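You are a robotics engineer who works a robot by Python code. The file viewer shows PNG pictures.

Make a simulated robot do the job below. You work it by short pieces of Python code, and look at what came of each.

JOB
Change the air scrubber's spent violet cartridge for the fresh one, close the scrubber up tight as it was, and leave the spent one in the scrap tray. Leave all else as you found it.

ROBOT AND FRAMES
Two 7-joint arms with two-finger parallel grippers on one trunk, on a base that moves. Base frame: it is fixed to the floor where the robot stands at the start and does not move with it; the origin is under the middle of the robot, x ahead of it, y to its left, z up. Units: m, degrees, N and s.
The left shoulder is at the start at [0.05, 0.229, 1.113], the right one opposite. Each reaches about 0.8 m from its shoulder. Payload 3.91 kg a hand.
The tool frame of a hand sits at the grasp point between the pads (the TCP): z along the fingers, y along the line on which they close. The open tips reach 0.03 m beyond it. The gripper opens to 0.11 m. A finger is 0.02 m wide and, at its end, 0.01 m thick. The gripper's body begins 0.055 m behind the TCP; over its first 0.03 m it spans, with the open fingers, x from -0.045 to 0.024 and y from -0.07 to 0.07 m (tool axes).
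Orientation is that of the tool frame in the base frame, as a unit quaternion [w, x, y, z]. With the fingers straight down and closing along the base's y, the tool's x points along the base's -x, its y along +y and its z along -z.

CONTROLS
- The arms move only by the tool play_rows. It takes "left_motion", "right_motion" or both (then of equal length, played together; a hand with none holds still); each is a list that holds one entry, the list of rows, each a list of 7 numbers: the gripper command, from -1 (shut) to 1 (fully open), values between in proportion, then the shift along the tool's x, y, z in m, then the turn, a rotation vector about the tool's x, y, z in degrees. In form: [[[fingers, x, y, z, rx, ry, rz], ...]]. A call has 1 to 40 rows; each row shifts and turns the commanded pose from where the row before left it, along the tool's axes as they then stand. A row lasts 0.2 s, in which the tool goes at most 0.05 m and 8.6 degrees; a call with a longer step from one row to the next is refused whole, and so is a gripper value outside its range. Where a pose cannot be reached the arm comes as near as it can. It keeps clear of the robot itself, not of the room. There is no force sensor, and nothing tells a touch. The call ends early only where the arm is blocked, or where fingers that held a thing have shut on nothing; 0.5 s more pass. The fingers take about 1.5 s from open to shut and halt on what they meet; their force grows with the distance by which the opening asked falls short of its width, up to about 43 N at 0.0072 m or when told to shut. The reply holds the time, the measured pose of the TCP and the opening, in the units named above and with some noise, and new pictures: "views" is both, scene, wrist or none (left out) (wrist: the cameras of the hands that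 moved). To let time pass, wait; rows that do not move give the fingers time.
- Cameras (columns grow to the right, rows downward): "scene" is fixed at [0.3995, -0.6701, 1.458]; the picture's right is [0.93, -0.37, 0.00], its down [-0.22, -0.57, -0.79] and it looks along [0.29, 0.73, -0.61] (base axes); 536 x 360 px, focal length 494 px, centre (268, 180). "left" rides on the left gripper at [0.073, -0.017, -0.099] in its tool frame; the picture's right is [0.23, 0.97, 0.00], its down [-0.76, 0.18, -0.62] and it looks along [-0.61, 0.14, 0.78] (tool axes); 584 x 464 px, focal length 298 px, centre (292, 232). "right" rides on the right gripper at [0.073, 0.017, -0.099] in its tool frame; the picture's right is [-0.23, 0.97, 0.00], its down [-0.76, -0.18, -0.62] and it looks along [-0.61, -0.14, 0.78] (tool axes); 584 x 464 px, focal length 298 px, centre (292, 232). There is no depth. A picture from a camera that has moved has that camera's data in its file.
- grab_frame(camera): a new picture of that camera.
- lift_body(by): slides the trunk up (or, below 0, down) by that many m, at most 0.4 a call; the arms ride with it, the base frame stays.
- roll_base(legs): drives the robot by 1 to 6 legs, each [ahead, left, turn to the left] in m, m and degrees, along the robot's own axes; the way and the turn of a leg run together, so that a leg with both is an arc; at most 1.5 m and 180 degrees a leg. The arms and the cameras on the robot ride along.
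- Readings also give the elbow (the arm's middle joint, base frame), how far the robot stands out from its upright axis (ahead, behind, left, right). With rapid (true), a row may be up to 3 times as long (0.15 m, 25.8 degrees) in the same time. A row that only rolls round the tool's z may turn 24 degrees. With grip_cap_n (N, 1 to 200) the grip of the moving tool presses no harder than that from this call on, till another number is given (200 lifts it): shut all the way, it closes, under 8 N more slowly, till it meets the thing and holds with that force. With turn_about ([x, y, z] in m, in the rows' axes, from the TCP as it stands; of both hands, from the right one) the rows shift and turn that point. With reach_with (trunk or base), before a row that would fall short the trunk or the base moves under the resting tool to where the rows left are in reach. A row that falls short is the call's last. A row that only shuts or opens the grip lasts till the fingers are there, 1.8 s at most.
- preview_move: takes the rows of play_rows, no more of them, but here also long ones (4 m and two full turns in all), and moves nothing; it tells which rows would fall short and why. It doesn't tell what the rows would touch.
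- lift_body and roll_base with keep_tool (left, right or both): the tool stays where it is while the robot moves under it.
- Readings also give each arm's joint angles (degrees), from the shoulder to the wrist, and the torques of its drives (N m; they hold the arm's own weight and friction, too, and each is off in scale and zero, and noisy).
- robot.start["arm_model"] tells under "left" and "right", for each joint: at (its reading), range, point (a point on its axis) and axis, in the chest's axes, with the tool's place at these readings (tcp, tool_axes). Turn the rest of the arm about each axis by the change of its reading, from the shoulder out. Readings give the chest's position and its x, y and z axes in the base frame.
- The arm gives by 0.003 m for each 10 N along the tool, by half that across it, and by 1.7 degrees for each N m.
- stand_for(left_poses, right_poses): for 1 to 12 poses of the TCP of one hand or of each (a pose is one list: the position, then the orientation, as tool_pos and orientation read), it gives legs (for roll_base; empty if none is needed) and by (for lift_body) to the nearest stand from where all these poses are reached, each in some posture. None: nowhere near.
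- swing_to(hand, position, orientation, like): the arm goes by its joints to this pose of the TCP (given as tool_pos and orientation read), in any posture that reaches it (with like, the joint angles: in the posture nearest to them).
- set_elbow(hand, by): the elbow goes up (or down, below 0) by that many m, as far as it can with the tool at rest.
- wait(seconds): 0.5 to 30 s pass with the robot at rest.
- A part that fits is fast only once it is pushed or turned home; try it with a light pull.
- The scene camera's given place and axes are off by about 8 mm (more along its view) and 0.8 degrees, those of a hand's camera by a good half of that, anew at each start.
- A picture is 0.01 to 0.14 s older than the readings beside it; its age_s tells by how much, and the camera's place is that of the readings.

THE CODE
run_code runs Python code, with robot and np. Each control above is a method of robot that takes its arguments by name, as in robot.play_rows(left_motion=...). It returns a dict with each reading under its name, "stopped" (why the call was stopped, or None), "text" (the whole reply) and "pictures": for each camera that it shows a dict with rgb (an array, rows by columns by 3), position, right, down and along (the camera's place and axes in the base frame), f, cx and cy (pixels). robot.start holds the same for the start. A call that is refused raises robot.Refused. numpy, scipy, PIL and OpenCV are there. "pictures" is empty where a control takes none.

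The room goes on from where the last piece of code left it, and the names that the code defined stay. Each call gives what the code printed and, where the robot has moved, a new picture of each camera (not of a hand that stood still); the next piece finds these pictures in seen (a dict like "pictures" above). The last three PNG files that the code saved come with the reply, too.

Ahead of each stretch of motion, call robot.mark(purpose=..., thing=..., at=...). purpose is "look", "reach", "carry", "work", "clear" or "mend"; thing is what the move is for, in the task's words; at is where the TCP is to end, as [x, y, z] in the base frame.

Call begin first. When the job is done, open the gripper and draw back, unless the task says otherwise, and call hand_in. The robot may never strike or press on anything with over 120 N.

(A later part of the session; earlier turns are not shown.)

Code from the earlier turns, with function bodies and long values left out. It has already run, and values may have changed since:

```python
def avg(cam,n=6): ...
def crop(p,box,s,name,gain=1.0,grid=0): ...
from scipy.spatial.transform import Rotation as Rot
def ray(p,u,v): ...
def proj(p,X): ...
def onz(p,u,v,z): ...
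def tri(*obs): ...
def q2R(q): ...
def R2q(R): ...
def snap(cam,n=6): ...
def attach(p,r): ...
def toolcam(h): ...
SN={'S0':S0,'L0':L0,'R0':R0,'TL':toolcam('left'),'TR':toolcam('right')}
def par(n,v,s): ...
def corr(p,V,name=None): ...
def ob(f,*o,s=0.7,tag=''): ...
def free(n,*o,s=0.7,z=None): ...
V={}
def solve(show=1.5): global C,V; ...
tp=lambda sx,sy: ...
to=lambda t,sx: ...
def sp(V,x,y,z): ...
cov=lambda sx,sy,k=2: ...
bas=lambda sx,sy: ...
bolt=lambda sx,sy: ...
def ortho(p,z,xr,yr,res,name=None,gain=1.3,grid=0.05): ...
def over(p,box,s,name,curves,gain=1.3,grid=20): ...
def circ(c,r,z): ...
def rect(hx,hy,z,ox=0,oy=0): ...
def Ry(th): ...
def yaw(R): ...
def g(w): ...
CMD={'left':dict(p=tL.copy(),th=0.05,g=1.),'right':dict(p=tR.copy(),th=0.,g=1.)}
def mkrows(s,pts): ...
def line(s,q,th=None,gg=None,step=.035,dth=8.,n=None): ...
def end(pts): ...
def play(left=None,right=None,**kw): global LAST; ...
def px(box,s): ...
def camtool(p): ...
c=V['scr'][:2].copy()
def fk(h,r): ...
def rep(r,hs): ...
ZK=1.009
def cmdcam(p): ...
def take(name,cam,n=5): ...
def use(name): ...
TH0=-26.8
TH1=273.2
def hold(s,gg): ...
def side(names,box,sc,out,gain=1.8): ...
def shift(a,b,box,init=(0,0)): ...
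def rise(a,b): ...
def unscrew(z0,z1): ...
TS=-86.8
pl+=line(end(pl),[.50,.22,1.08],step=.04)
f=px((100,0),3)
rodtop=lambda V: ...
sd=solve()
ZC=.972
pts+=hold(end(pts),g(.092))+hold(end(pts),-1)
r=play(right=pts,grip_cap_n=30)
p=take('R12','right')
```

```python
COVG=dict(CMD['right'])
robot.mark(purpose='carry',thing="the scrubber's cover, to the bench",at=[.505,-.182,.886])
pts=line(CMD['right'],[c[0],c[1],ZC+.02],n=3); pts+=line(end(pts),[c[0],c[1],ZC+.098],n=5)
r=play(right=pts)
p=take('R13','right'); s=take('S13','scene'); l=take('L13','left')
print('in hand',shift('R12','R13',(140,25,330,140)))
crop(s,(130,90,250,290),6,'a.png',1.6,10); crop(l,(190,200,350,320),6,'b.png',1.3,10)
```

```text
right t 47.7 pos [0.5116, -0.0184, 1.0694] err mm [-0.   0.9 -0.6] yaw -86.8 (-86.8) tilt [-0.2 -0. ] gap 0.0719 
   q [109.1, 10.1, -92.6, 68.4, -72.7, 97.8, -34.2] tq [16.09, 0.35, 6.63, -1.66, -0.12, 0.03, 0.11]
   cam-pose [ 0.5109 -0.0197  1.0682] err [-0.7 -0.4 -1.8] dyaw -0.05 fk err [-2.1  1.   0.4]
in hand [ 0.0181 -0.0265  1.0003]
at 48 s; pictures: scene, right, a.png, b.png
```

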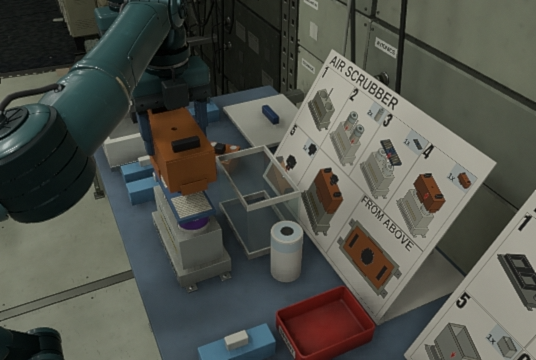

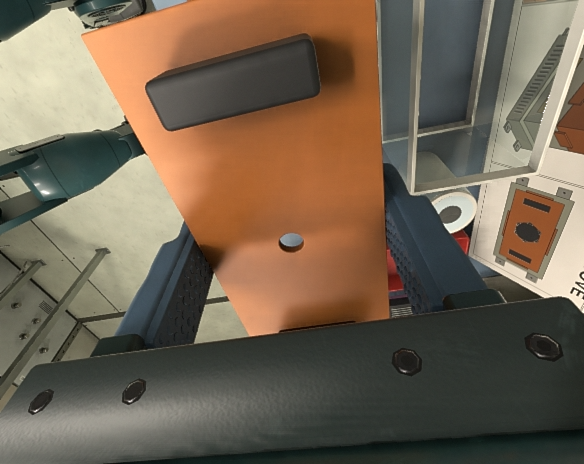

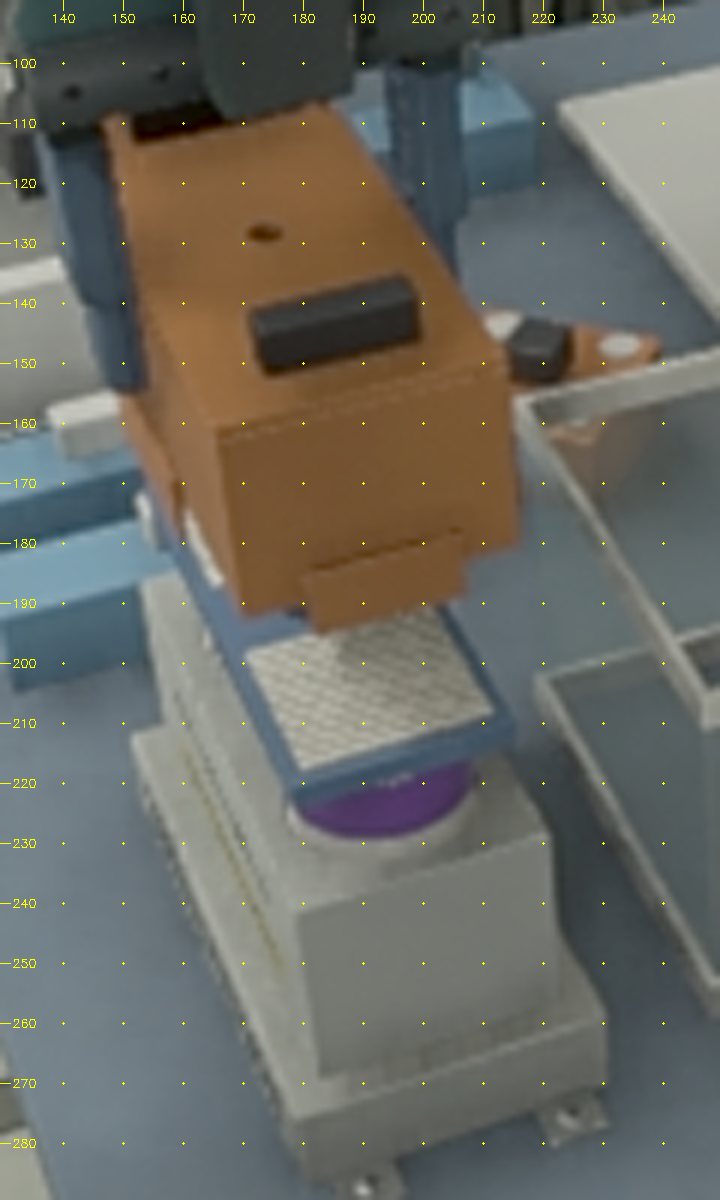

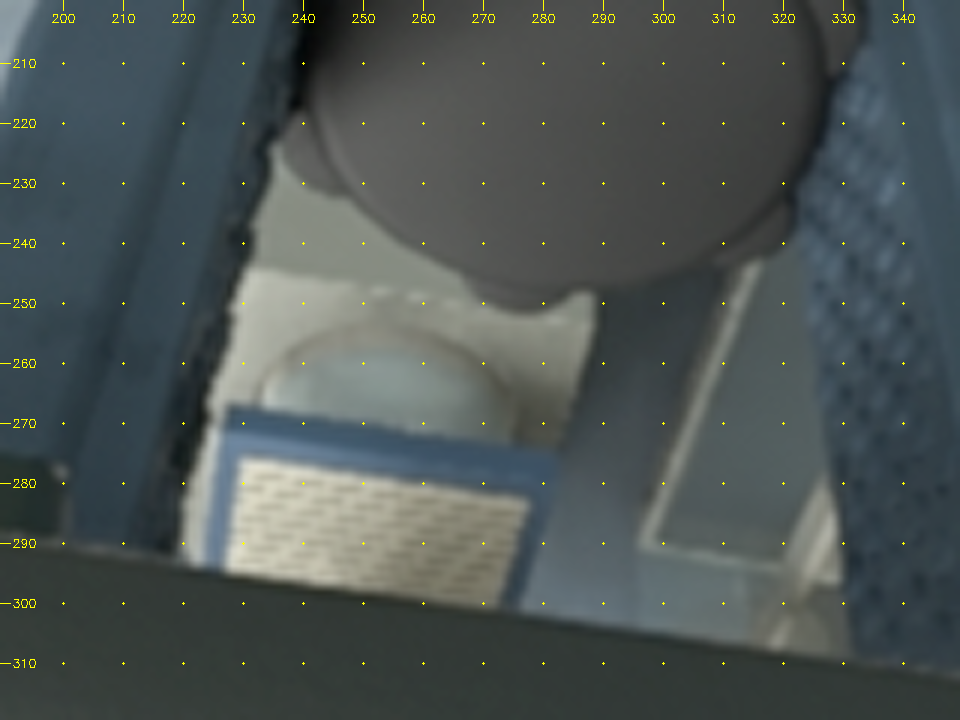

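```python
par('tab',[.02,.081,.907],[1,.001,1]); par('pl',[.03,.07,.955,.948],1)
tab=lambda sx:(lambda V:sp(V,sx*V['tab'][0],-V['tab'][1],V['tab'][2]))
ob(tab(-1),('S0',189,243.3),tag='tab');ob(tab(1),('S0',212.6,236.2),tag='tab')
plc=lambda sx,sy,k=2:(lambda V:sp(V,sx*V['pl'][0],sy*V['pl'][1],V['pl'][k]))
use('L13')
ob(plc(-1,-1,3),('S13',178.7,225),tag='pl');ob(plc(1,-1,3),('S13',215.5,214),tag='pl');ob(plc(1,-1),('S13',215.3,210.3),tag='pl');ob(plc(-1,-1),('S13',178,221.3),tag='pl')
ob(plc(-1,1,3),('L13',227.5,267),tag='pl');ob(plc(1,1,3),('L13',282.5,275),tag='pl')
ob(lambda V:V['d1'],('L13',396.5,170),s=1.2,tag='d1') if False else None
sd=solve()
for k in ('scr','zt','cov','tab','pl','fresh'): print(k,V[k],sd[k])
PK=np.array([.505,-.182]); ZP=ZC-(V['tab'][2]-V['zt'][0])
print(ZP)
def spline(s,ways,n,gg=None):
    from scipy.interpolate import PchipInterpolator
    W=np.array([np.r_[0,s['p'],s['th']]]+[np.r_[k,q,t] for k,q,t in ways]); I=PchipInterpolator(W[:,0],W[:,1:])
    return [(I(i)[:3],float(I(i)[3]),s['g'] if gg is None else gg) for i in range(1,n+1)]
pts=line(CMD['right'],[PK[0],-.17,1.068],TS+66,n=8); pts+=line(end(pts),[PK[0],PK[1],1.01],TS+90,n=3); pts+=line(end(pts),[PK[0],PK[1],ZP+.015],n=3);pts+=line(end(pts),[PK[0],PK[1],ZP-.001],n=3)
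print(robot.preview_move(right_motion=[mkrows(CMD['right'],pts)])['text'])
def rect2(cc,hx,hy,z,th):
    Q=Rot.from_euler('z',th,degrees=True).as_matrix()
    return [np.r_[cc[:2],z]+Q@[a*hx,b*hy,0] for a,b in ((1,1),(1,-1),(-1,-1),(-1,1),(1,1))]
cs=[rect2(PK,.081,.039,.82,3.2),rect2(PK,.01,.06,.856,3.2)]
over(C['R0'],(220,130,460,330),4,'a.png',cs,1.2)
```

```text
res tip TR 175 206.5 [-1.5 -0.2]
 res tip TL 166.5 189 [ 1.2 -1.6]
 res tipS S0 68 298 [-0.7 -1.6]
cost 25.215305680304045 96
scr [ 0.5122 -0.0196  0.0542] [0.0004 0.0004 0.0023]
zt [0.8196] [0.0031]
cov [0.0358 0.0776 0.9729 0.9174] [0.0002 0.0003 0.002  0.0022]
tab [0.0198 0.0808 0.908 ] [0.0008 0.001  0.0025]
pl [0.0305 0.0718 0.952  0.9444] [0.0005 0.0024 0.003  0.003 ]
fresh [ 0.6476 -0.1406  0.9169] [0.0012 0.0008 0.0024]
0.8835973176004136
every row is in reach
at 48 s; pictures: scene, a.png
```

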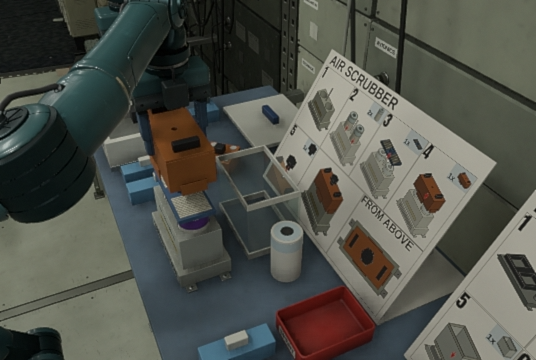

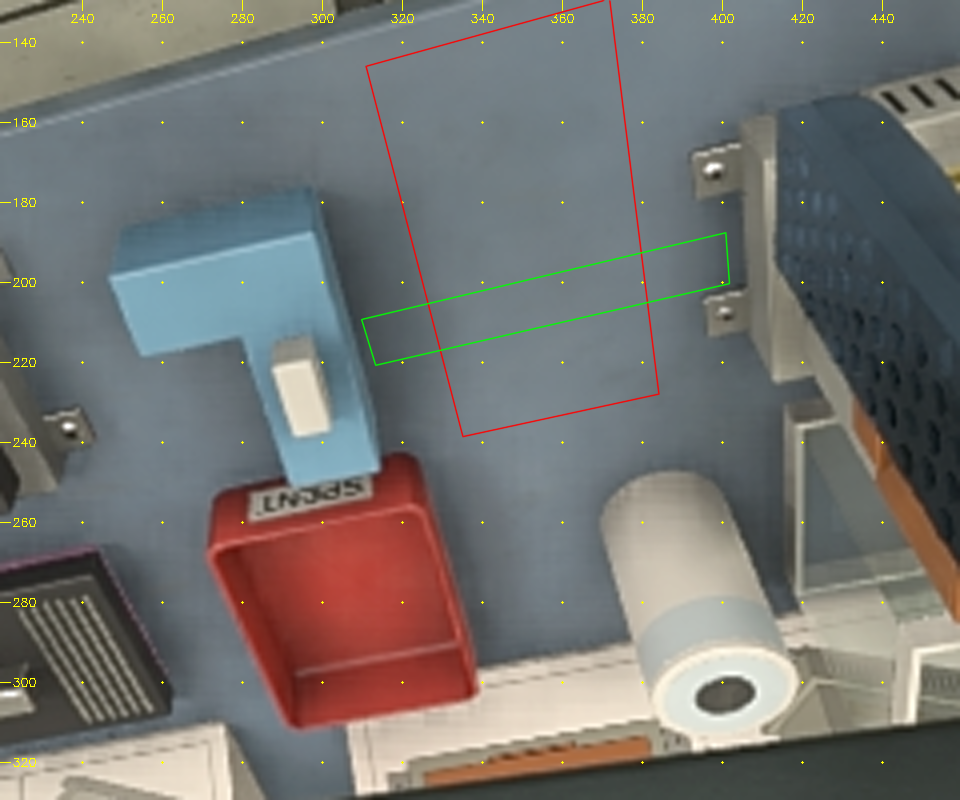

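```python
r=play(right=pts)
p=take('R14','right'); s=take('S14','scene')
print('in hand',shift('R12','R14',(140,25,330,140)))
crop(s,(130,130,320,360),5,'a.png',1.6,10)
```

```text
right t 51.3 pos [0.5072, -0.183, 0.8846] err mm [ 2.2 -1.   2. ] yaw 3.3 (3.2) tilt [-0.1 -0.1] gap 0.0719 
   q [89.3, 38.0, -95.8, 89.8, -90.6, 83.8, -131.5] tq [12.34, -0.87, 5.94, -0.12, 0.13, 0.11, 0.05]
   cam-pose [ 0.5069 -0.183   0.8826] err [ 1.9 -1.  -0. ] dyaw 0.15 fk err [ 0.2 -0.3  1.6]
in hand [-0.2733  0.3404  0.9738]
at 51 s; pictures: scene, right, a.png
```

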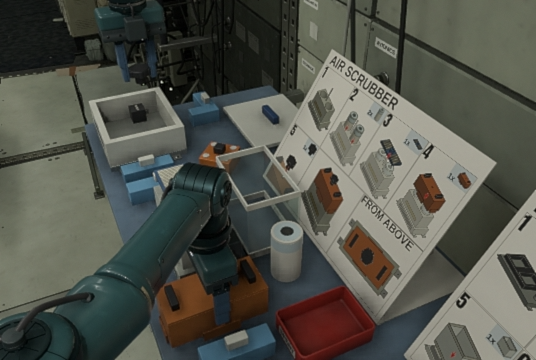

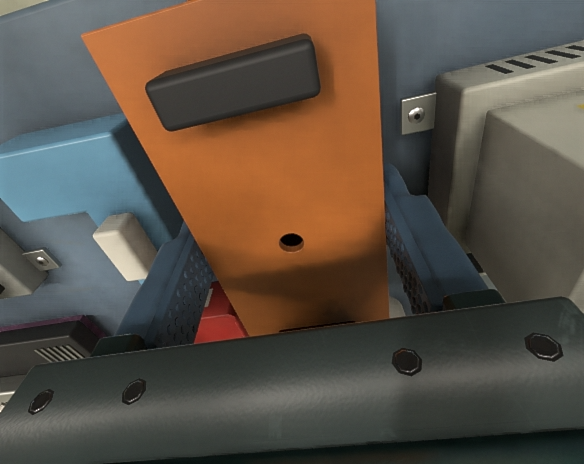

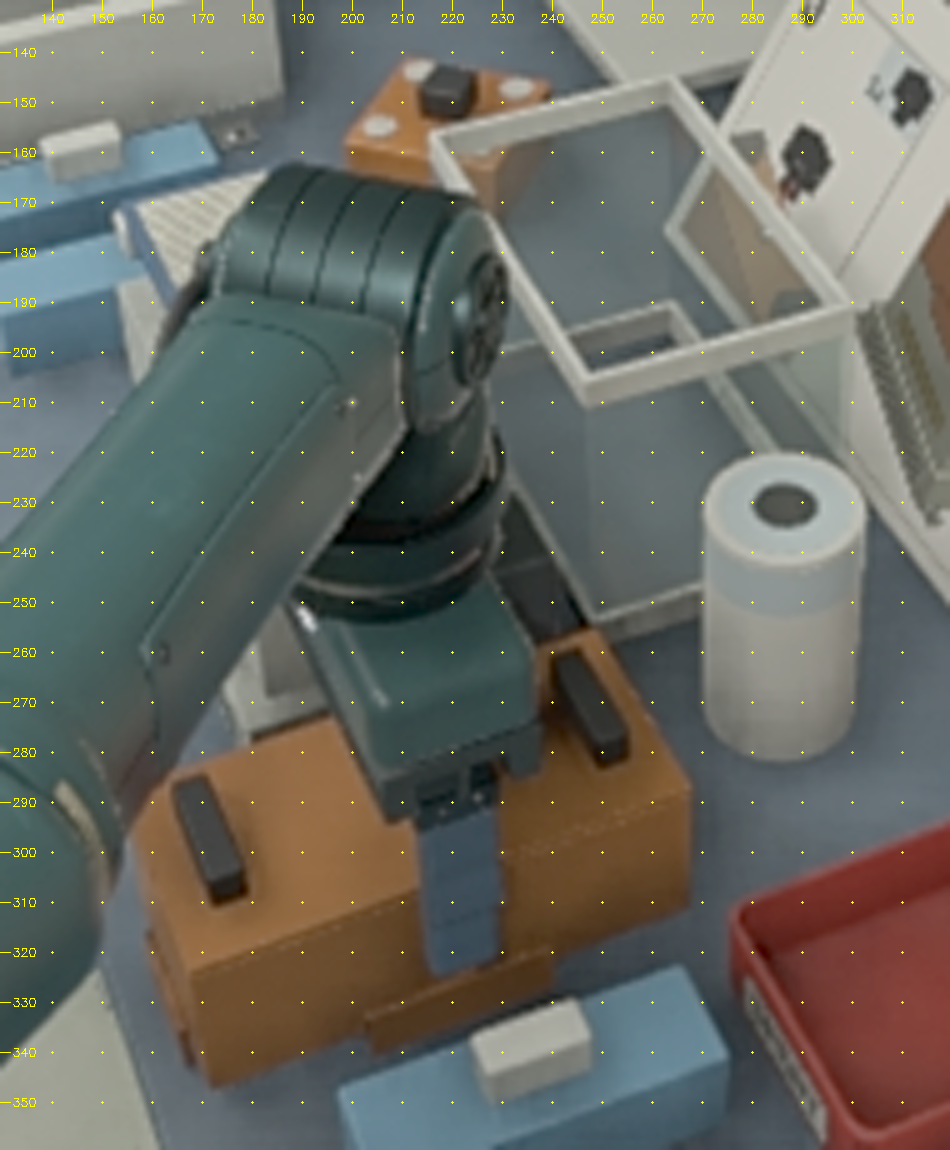

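```python
COVP=dict(CMD['right'])
robot.mark(purpose='reach',thing="the filter plate over the cartridges",at=[float(c[0]),float(c[1]),.965])
pts=hold(CMD['right'],g(.086)); pts+=line(end(pts),[PK[0],PK[1],.94],n=2); pts+=line(end(pts),[PK[0],PK[1]+.015,1.02],TS+66,n=3); pts+=line(end(pts),[c[0],c[1],1.04],TS,n=8)
r=play(right=pts)
p=take('R15','right'); s=take('S15','scene'); take('L15','left')
cs=[circ(c,.004,V['rod'][0]),rect(.0358,.0776,.9174),rect(*V['pl'][:3])]
over(p,(100,0,500,330),3,'a.png',cs,1.2); over(s,(130,130,290,360),5,'b.png',cs,1.6,10)
```

```text
right t 54.8 pos [0.5112, -0.0209, 1.0406] err mm [-0.4 -1.6  0.6] yaw -86.8 (-86.8) tilt [-0.1  0.1] gap 0.0859 
   q [105.6, 10.9, -92.0, 70.6, -75.9, 96.0, -33.0] tq [14.88, 0.75, 6.32, -0.96, -0.15, -0.09, 0.08]
   cam-pose [ 0.5126 -0.0183  1.0406] err [1.  1.  0.6] dyaw 0.08 fk err [-0.8 -0.4  0.5]
at 55 s; pictures: scene, right, a.png, b.png
```

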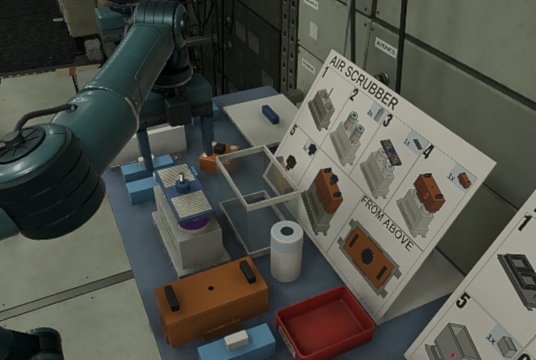

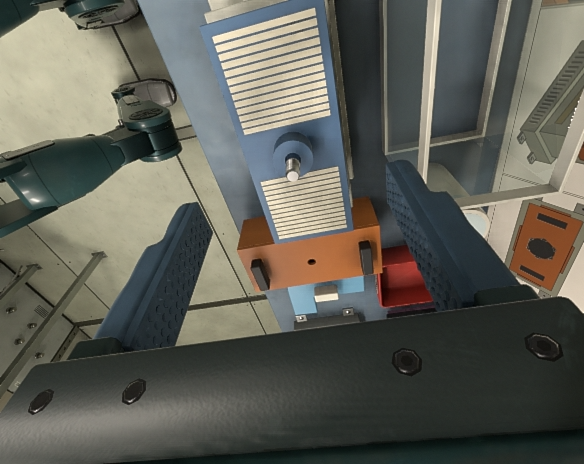

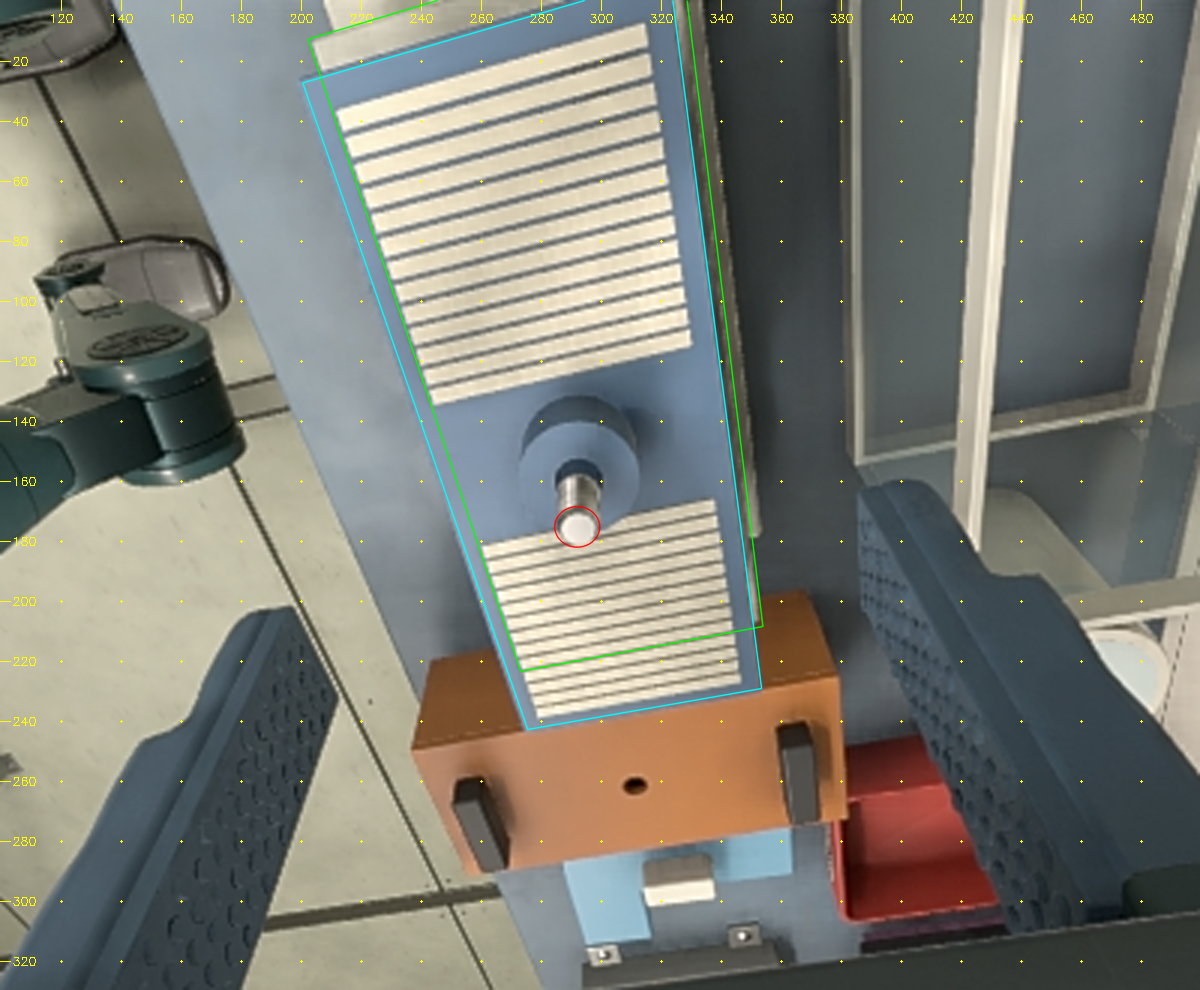

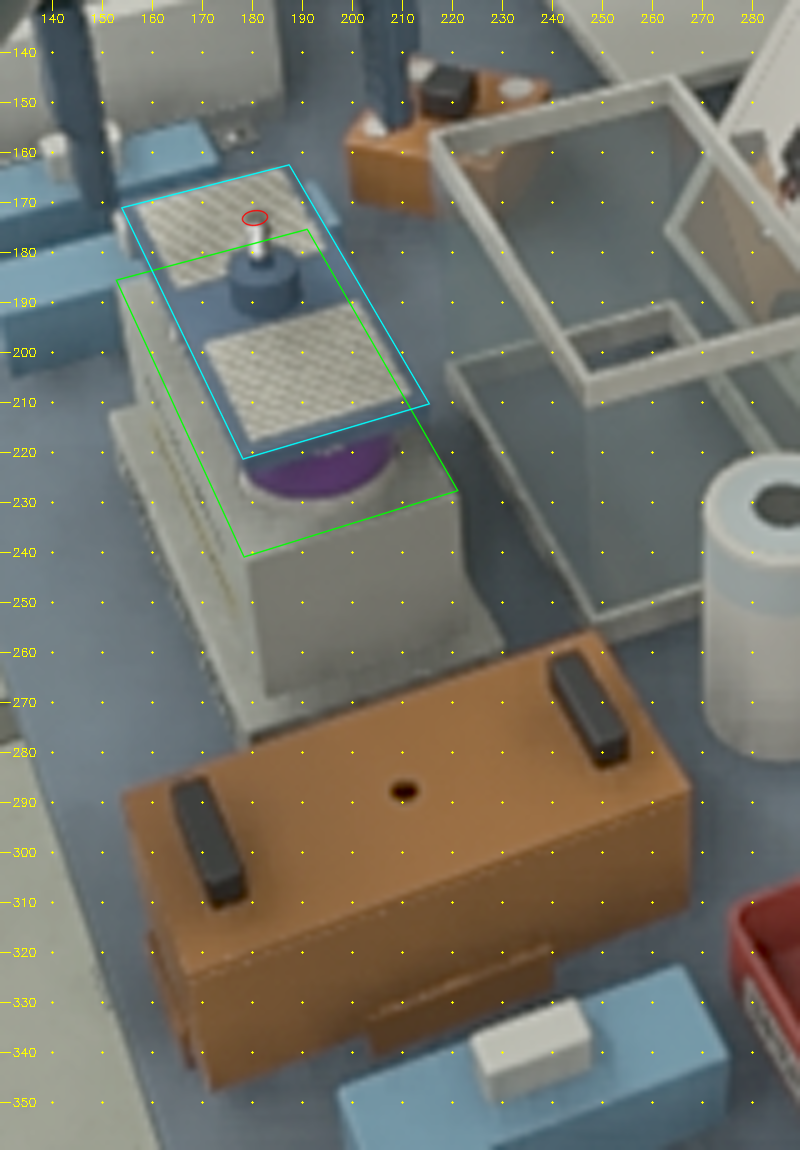

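```python
cs=[rect(.019,.006,.973,0,-.0595),rect(.019,.006,.987,0,-.0595),rect(.019,.006,.973,0,.0595),rect(.019,.006,.987,0,.0595)]
over(C['S10'],(140,140,230,220),10,'b.png',cs,1.8,10); over(C['L2'],(120,60,480,330),3,'c.png',cs,1.4)
ZF=.966
pts=line(CMD['right'],[c[0],c[1],ZF],TS,g(.078),n=4); pts+=hold(end(pts),g(.078))+hold(end(pts),-1)
r=play(right=pts,grip_cap_n=25)
p=take('R16','right'); take('S16','scene')
over(p,(60,0,520,330),2.5,'a.png',[circ(c,.004,V['rod'][0]),rect(*V['pl'][:3])],1.2)
```

```text
right t 57.0 pos [0.5127, -0.0195, 0.9665] err mm [ 1.1 -0.2  0.5] yaw -86.9 (-86.8) tilt [ 0.1 -0.1] gap 0.0615 
   q [98.9, 12.2, -95.4, 74.6, -80.7, 89.1, -31.3] tq [15.5, -0.22, 6.58, -0.84, -0.09, 0.04, 0.11]
   cam-pose [ 0.5123 -0.0199  0.9653] err [ 0.7 -0.6 -0.7] dyaw -0.00 fk err [-0.6 -0.9 -0.2]
at 57 s; pictures: scene, right, b.png, c.png, a.png
```

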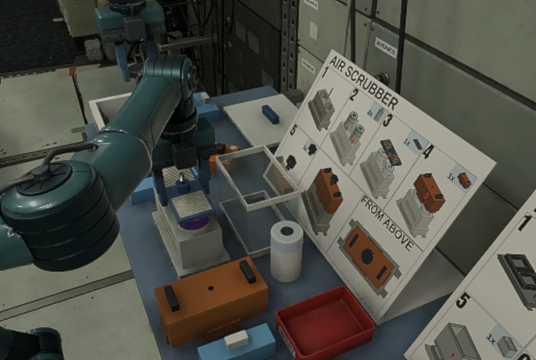

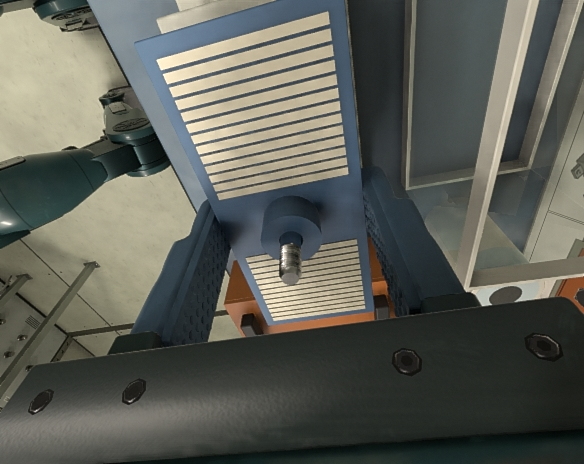

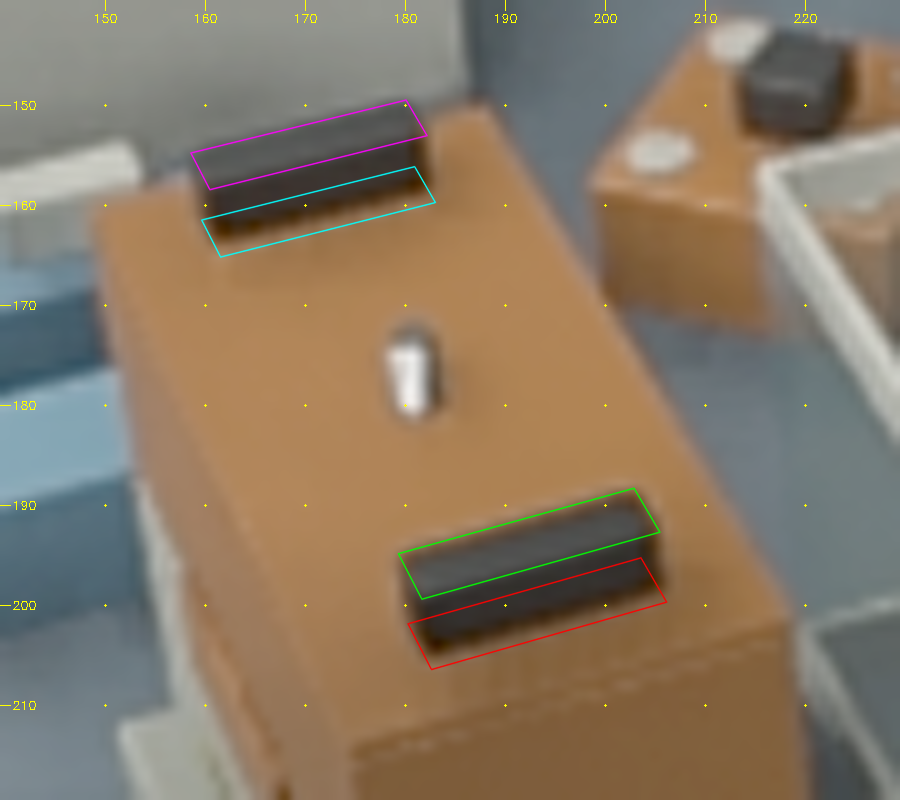

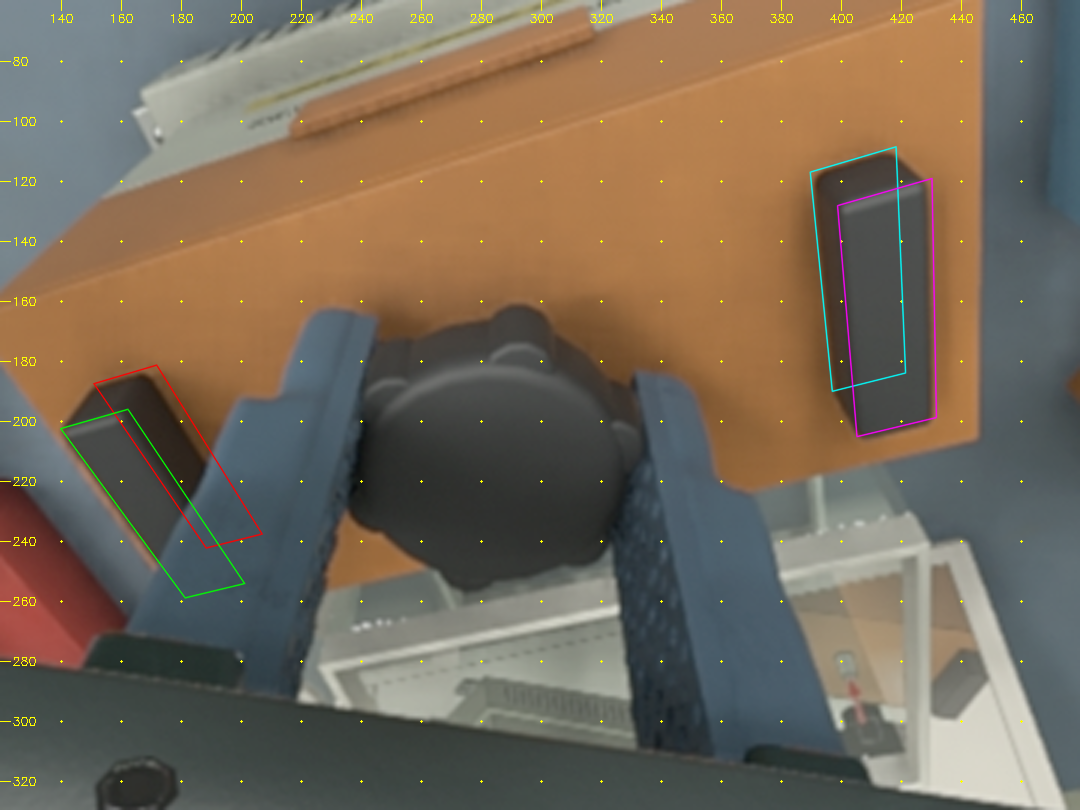

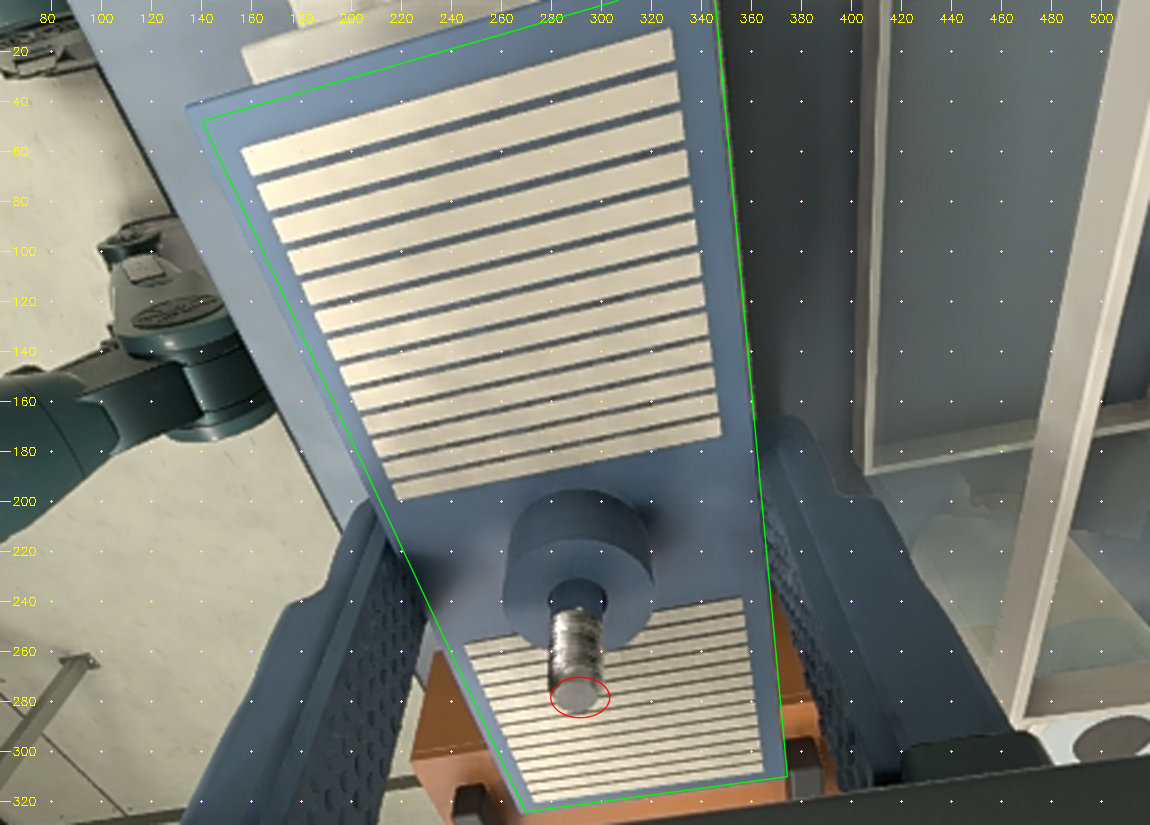

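```python
PLG=dict(CMD['right']); ZFP=.918
robot.mark(purpose='carry',thing="the filter plate, onto the parked cover",at=[.5055,-.1823,ZFP])
pts=line(CMD['right'],[c[0],c[1],ZF+.06],n=5)
r=play(right=pts)
take('R17','right'); take('S17','scene')
d=shift('R16','R17',(220,130,345,200)); print('in hand',d)
if abs(d[:2]).max()<2 and abs(r['right_tool_pos'][2]-ZF-.06)<.003:
    pts=line(CMD['right'],[PK[0],-.17,1.02],TS+66,n=8); pts+=line(end(pts),[.5055,-.1823,.965],TS+90,n=3); pts+=line(end(pts),[.5055,-.1823,ZFP+.012],n=2);pts+=line(end(pts),[.5055,-.1823,ZFP],n=3)
    r=play(right=pts)
    take('R18','right'); s=take('S18','scene'); print('in hand',shift('R16','R18',(220,130,345,200)))
    crop(s,(130,230,320,360),6,'a.png',1.6,10)
crop(SN['S17'],(130,110,250,270),7,'b.png',1.6,10)
```

```text
right t 58.5 pos [0.5124, -0.0209, 1.0254] err mm [ 0.8 -1.6 -0.6] yaw -86.9 (-86.8) tilt [ 0.  -0.2] gap 0.0615 
   q [104.6, 11.4, -93.3, 71.9, -76.3, 94.3, -32.5] tq [15.43, -0.11, 6.37, -0.85, 0.0, -0.04, 0.08]
   cam-pose [ 0.5123 -0.0201  1.0256] err [ 0.7 -0.8 -0.4] dyaw -0.08 fk err [-0.4 -1.2  0.8]
in hand [-0.0577  0.0061  1.0008]
right t 61.9 pos [0.5061, -0.1838, 0.9212] err mm [ 0.6 -1.5  3.2] yaw 3.2 (3.2) tilt [0.1 0.1] gap 0.0615 
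   q [92.7, 38.5, -94.2, 90.3, -88.0, 87.4, -131.5] tq [10.79, -1.18, 4.89, -0.39, -0.06, -0.08, 0.04]
   cam-pose [ 0.5057 -0.1843  0.9219] err [ 0.2 -2.   3.9] dyaw -0.01 fk err [ 0.5 -1.3  3.6]
in hand [ 0.1515 -0.0398  0.8208]
at 62 s; pictures: scene, right, a.png, b.png
```

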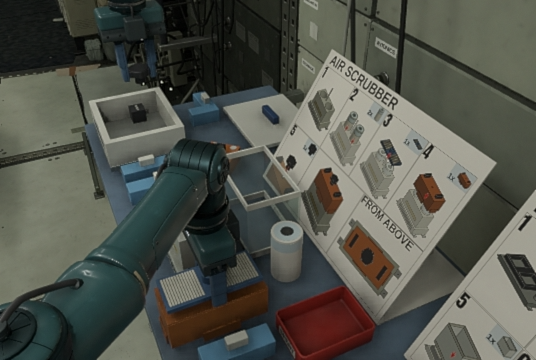

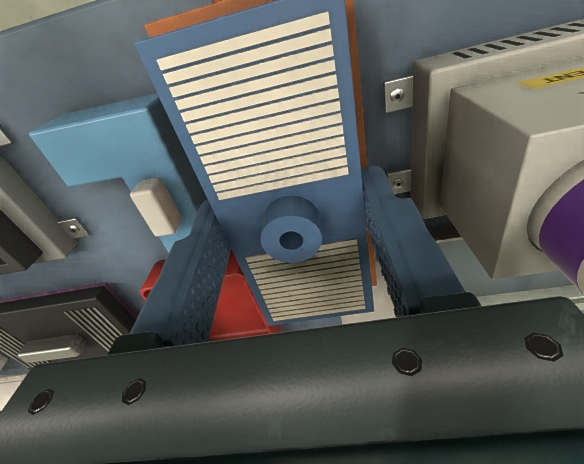

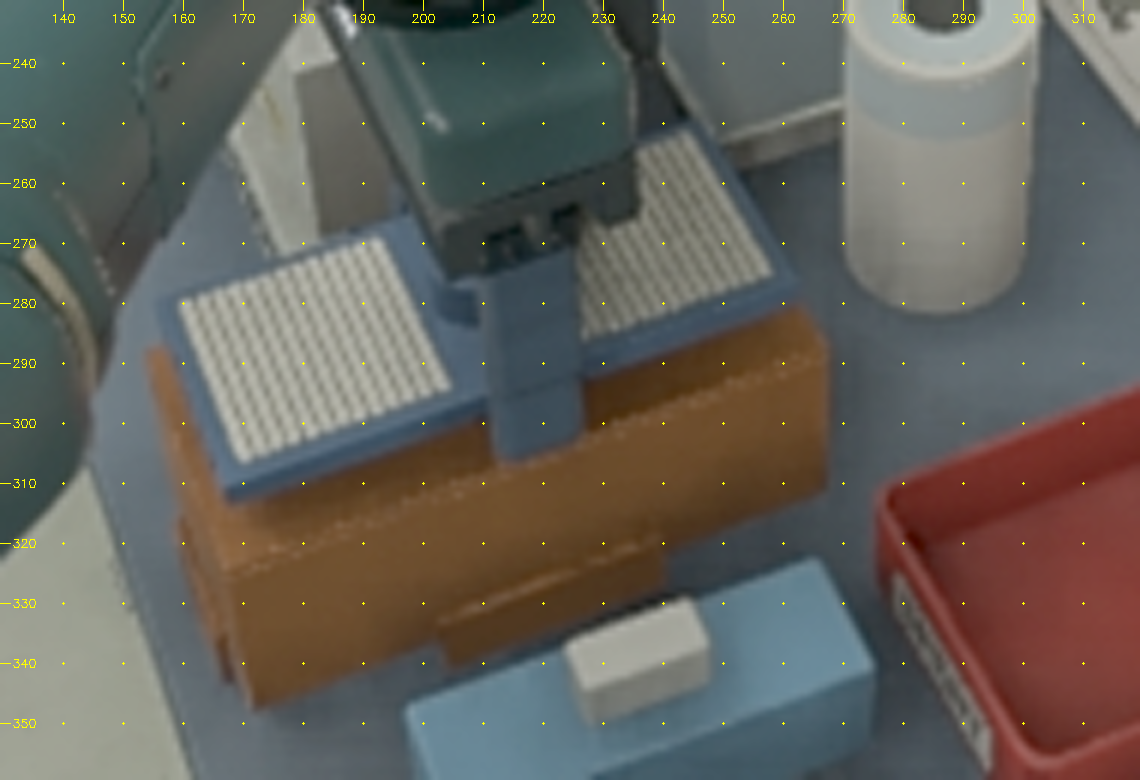

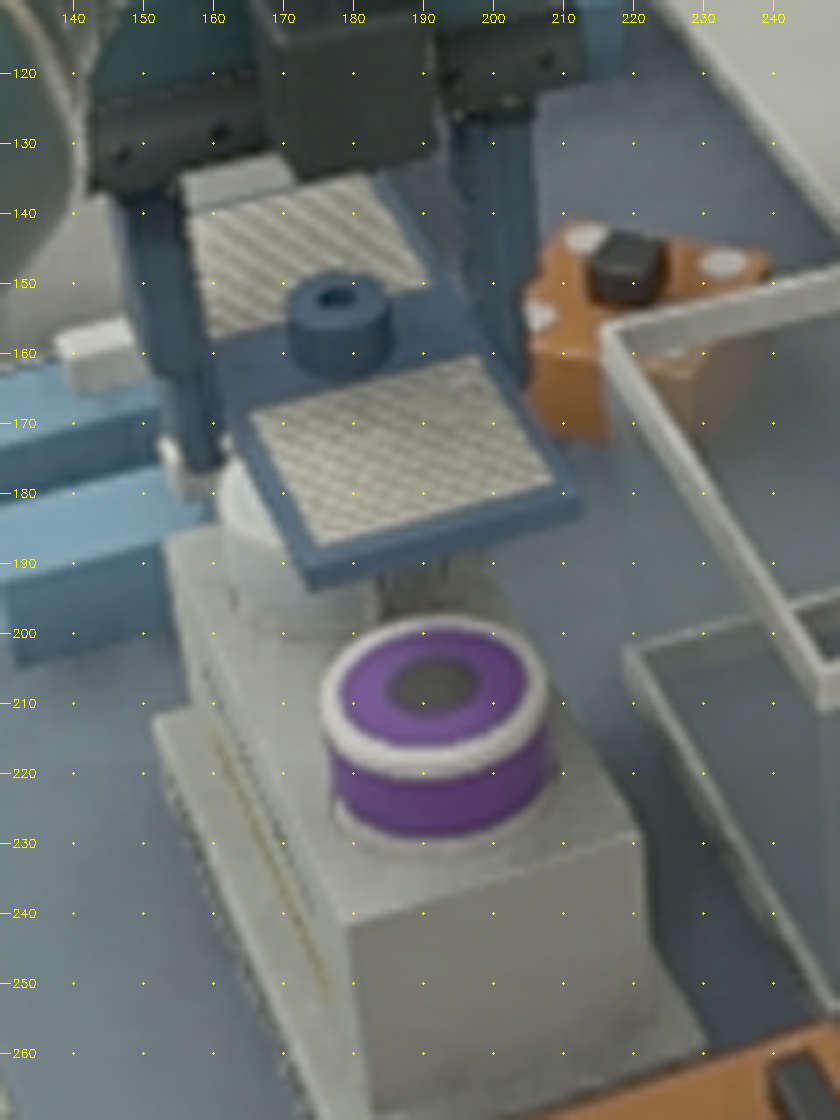

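```python
vc=onz(C['S17'],191.5,207.5,.946); print(vc)
PLP=dict(p=np.array([.5055,-.1823,.9215]),th=TS+90)
robot.mark(purpose='reach',thing="the spent violet cartridge",at=[float(vc[0]),float(vc[1]),.953])
pts=[(np.array([.5055,-.1823,.9205]),TS+90,-1)]; pts+=hold(end(pts),g(.076)); pts+=line(end(pts),[.5055,-.1823,.955],n=1); pts+=line(end(pts),[PK[0],PK[1]+.02,1.01],TS+66,n=3); pts+=line(end(pts),[vc[0],vc[1],1.02],TS,n=8)
r=play(right=pts)
p=take('R19','right'); s=take('S19','scene')
cs=[circ(vc,.025,.946),circ(vc,.01,.946),rect(.0358,.0776,.9174)]
over(p,(100,0,500,330),3,'a.png',cs,1.2); over(s,(130,130,320,360),5,'b.png',cs,1.6,10)
```

```text
[ 0.5146 -0.062   0.946 ]
right t 65.3 pos [0.5146, -0.0622, 1.0202] err mm [ 0.  -0.2  0.2] yaw -87.1 (-86.8) tilt [-0.2  0.2] gap 0.0762 
   q [103.5, 18.3, -92.6, 76.5, -77.7, 94.7, -34.5] tq [15.03, 0.26, 6.72, -0.77, -0.13, -0.06, 0.07]
   cam-pose [ 0.5155 -0.0632  1.0204] err [ 1.  -1.1  0.4] dyaw -0.29 fk err [ 0.5 -1.4  0.5]
at 65 s; pictures: scene, right, a.png, b.png
```

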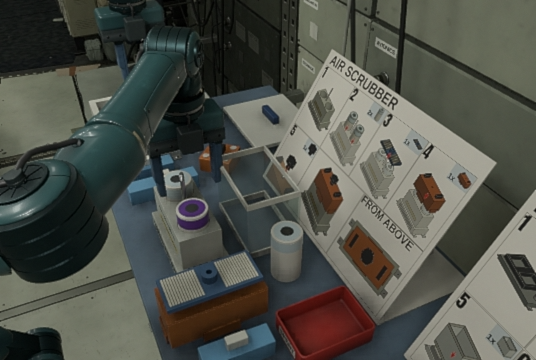

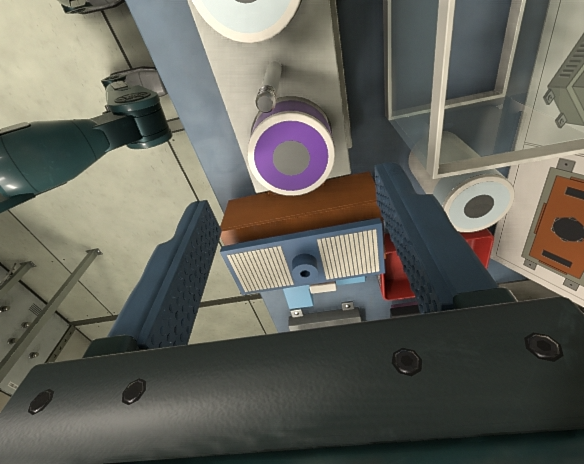

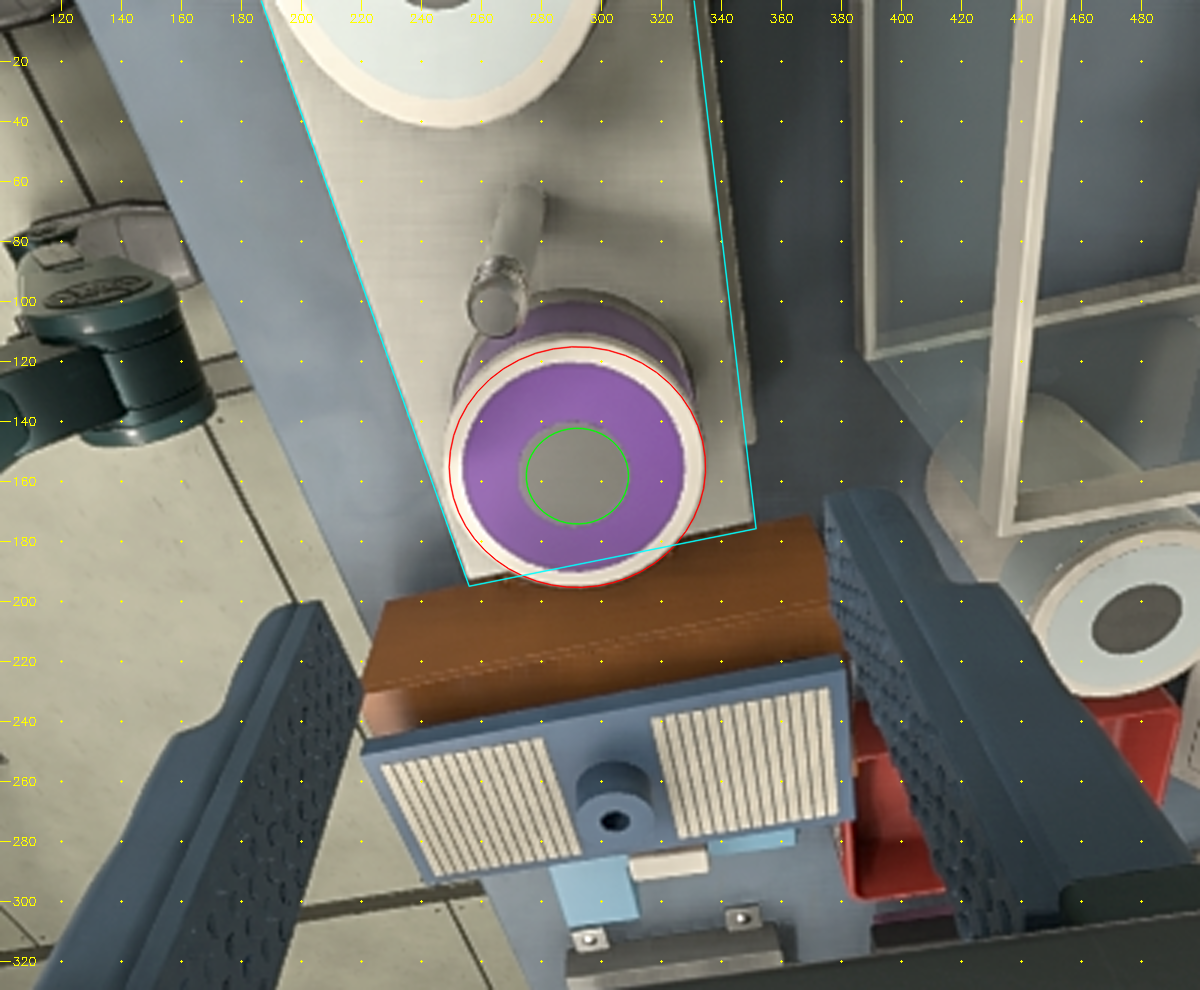

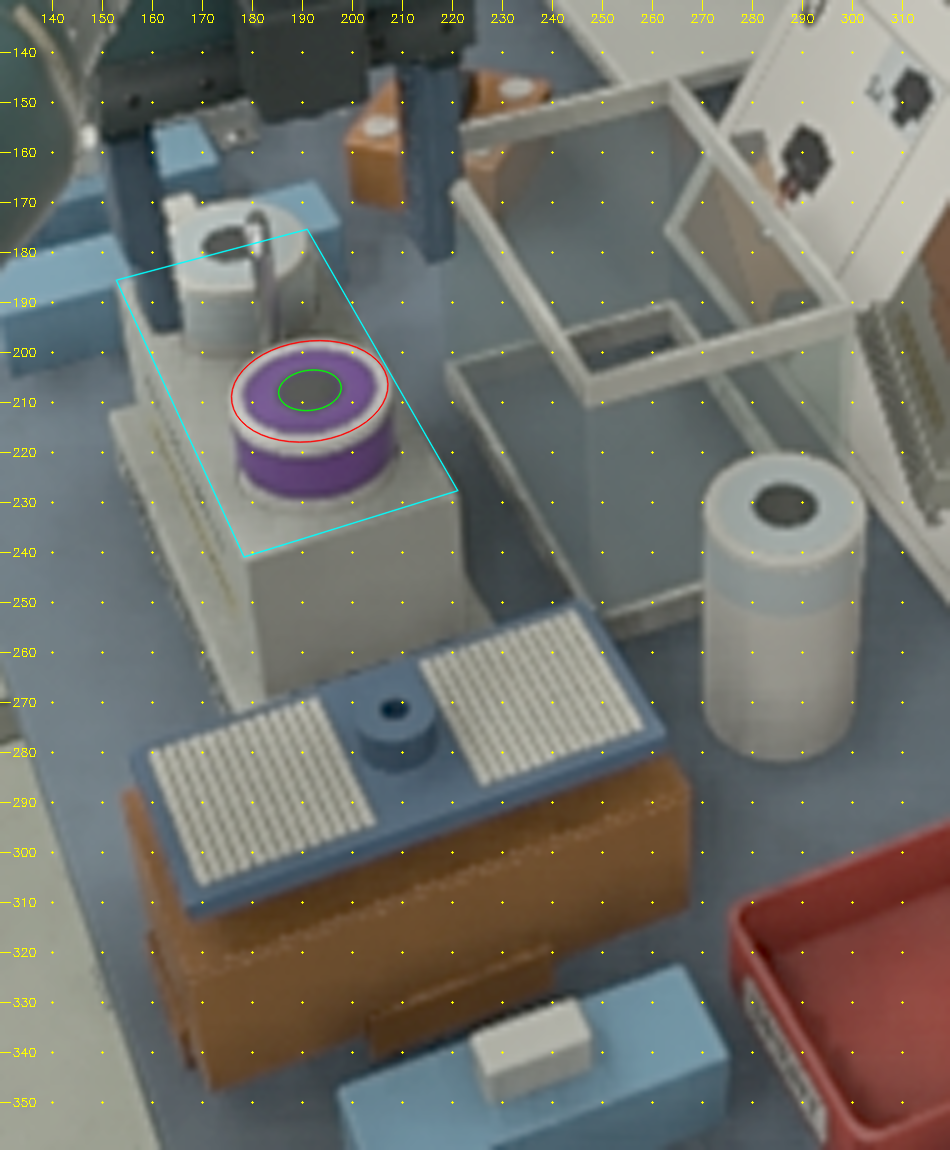

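```python
f=px((100,0),3)
vt=tri((C['S19'],191.5,207.5),(C['R19'],*f(574,473))); print('violet',vt)
ft=tri((C['S19'],286.5,230.6),(C['R19'],*f(1137,619)),(C['R0'],400.8,303.3)); print('fresh',ft)
T=[tri((C['S0'],*a),(C['R0'],*b)) for a,b in (((277,312),(324,257)),((342.5,286),(338,302.5)),((373.5,325),(293.5,311)),((302,356.5),(273,268)))]
for t in T: print(t)
TC=np.mean([t[0] for t in T],0); print('tray',TC)
vc=vt[0]; ZV=.952
pts=line(CMD['right'],[vc[0],vc[1],ZV],TS,g(.07),n=4); pts+=hold(end(pts),g(.07))+hold(end(pts),-1)
r=play(right=pts,grip_cap_n=30)
p=take('R20','right'); take('S20','scene')
over(p,(100,0,500,330),3,'a.png',[circ(vc,.025,vc[2]),circ(vc,.01,vc[2]),rect(.0358,.0776,.9174)],1.2)
```

```text
violet (array([ 0.5144, -0.0614,  0.9455]), [array([-0.2,  0. ]), array([0.5, 0. ])])
fresh (array([ 0.6485, -0.1397,  0.9157]), [array([0.2, 0.1]), array([0.1, 0.5]), array([ 0.3, -0.2])])
(array([ 0.5908, -0.2382,  0.8549]), [array([ 0., -0.]), array([-0.1, -0. ])])
(array([ 0.7062, -0.2315,  0.855 ]), [array([-0.1,  0.3]), array([0.2, 0.2])])
(array([ 0.7123, -0.3136,  0.8553]), [array([-0.2,  0.5]), array([0.2, 0.3])])
(array([ 0.5938, -0.3208,  0.8567]), [array([ 0.2, -0.5]), array([-0.3, -0.4])])
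tray [ 0.6508 -0.276   0.8555]
right t 67.6 pos [0.5148, -0.0617, 0.9505] err mm [ 0.4 -0.3 -1.5] yaw -86.6 (-86.8) tilt [-0.1  0.1] gap 0.0511 
   q [97.1, 18.9, -95.6, 79.2, -82.6, 88.1, -33.6] tq [15.59, 0.13, 6.85, -0.4, -0.07, -0.05, 0.11]
   cam-pose [ 0.5163 -0.0618  0.9504] err [ 1.8 -0.5 -1.6] dyaw 0.18 fk err [ 0.6 -0.  -1.6]
at 68 s; pictures: scene, right, a.png
```

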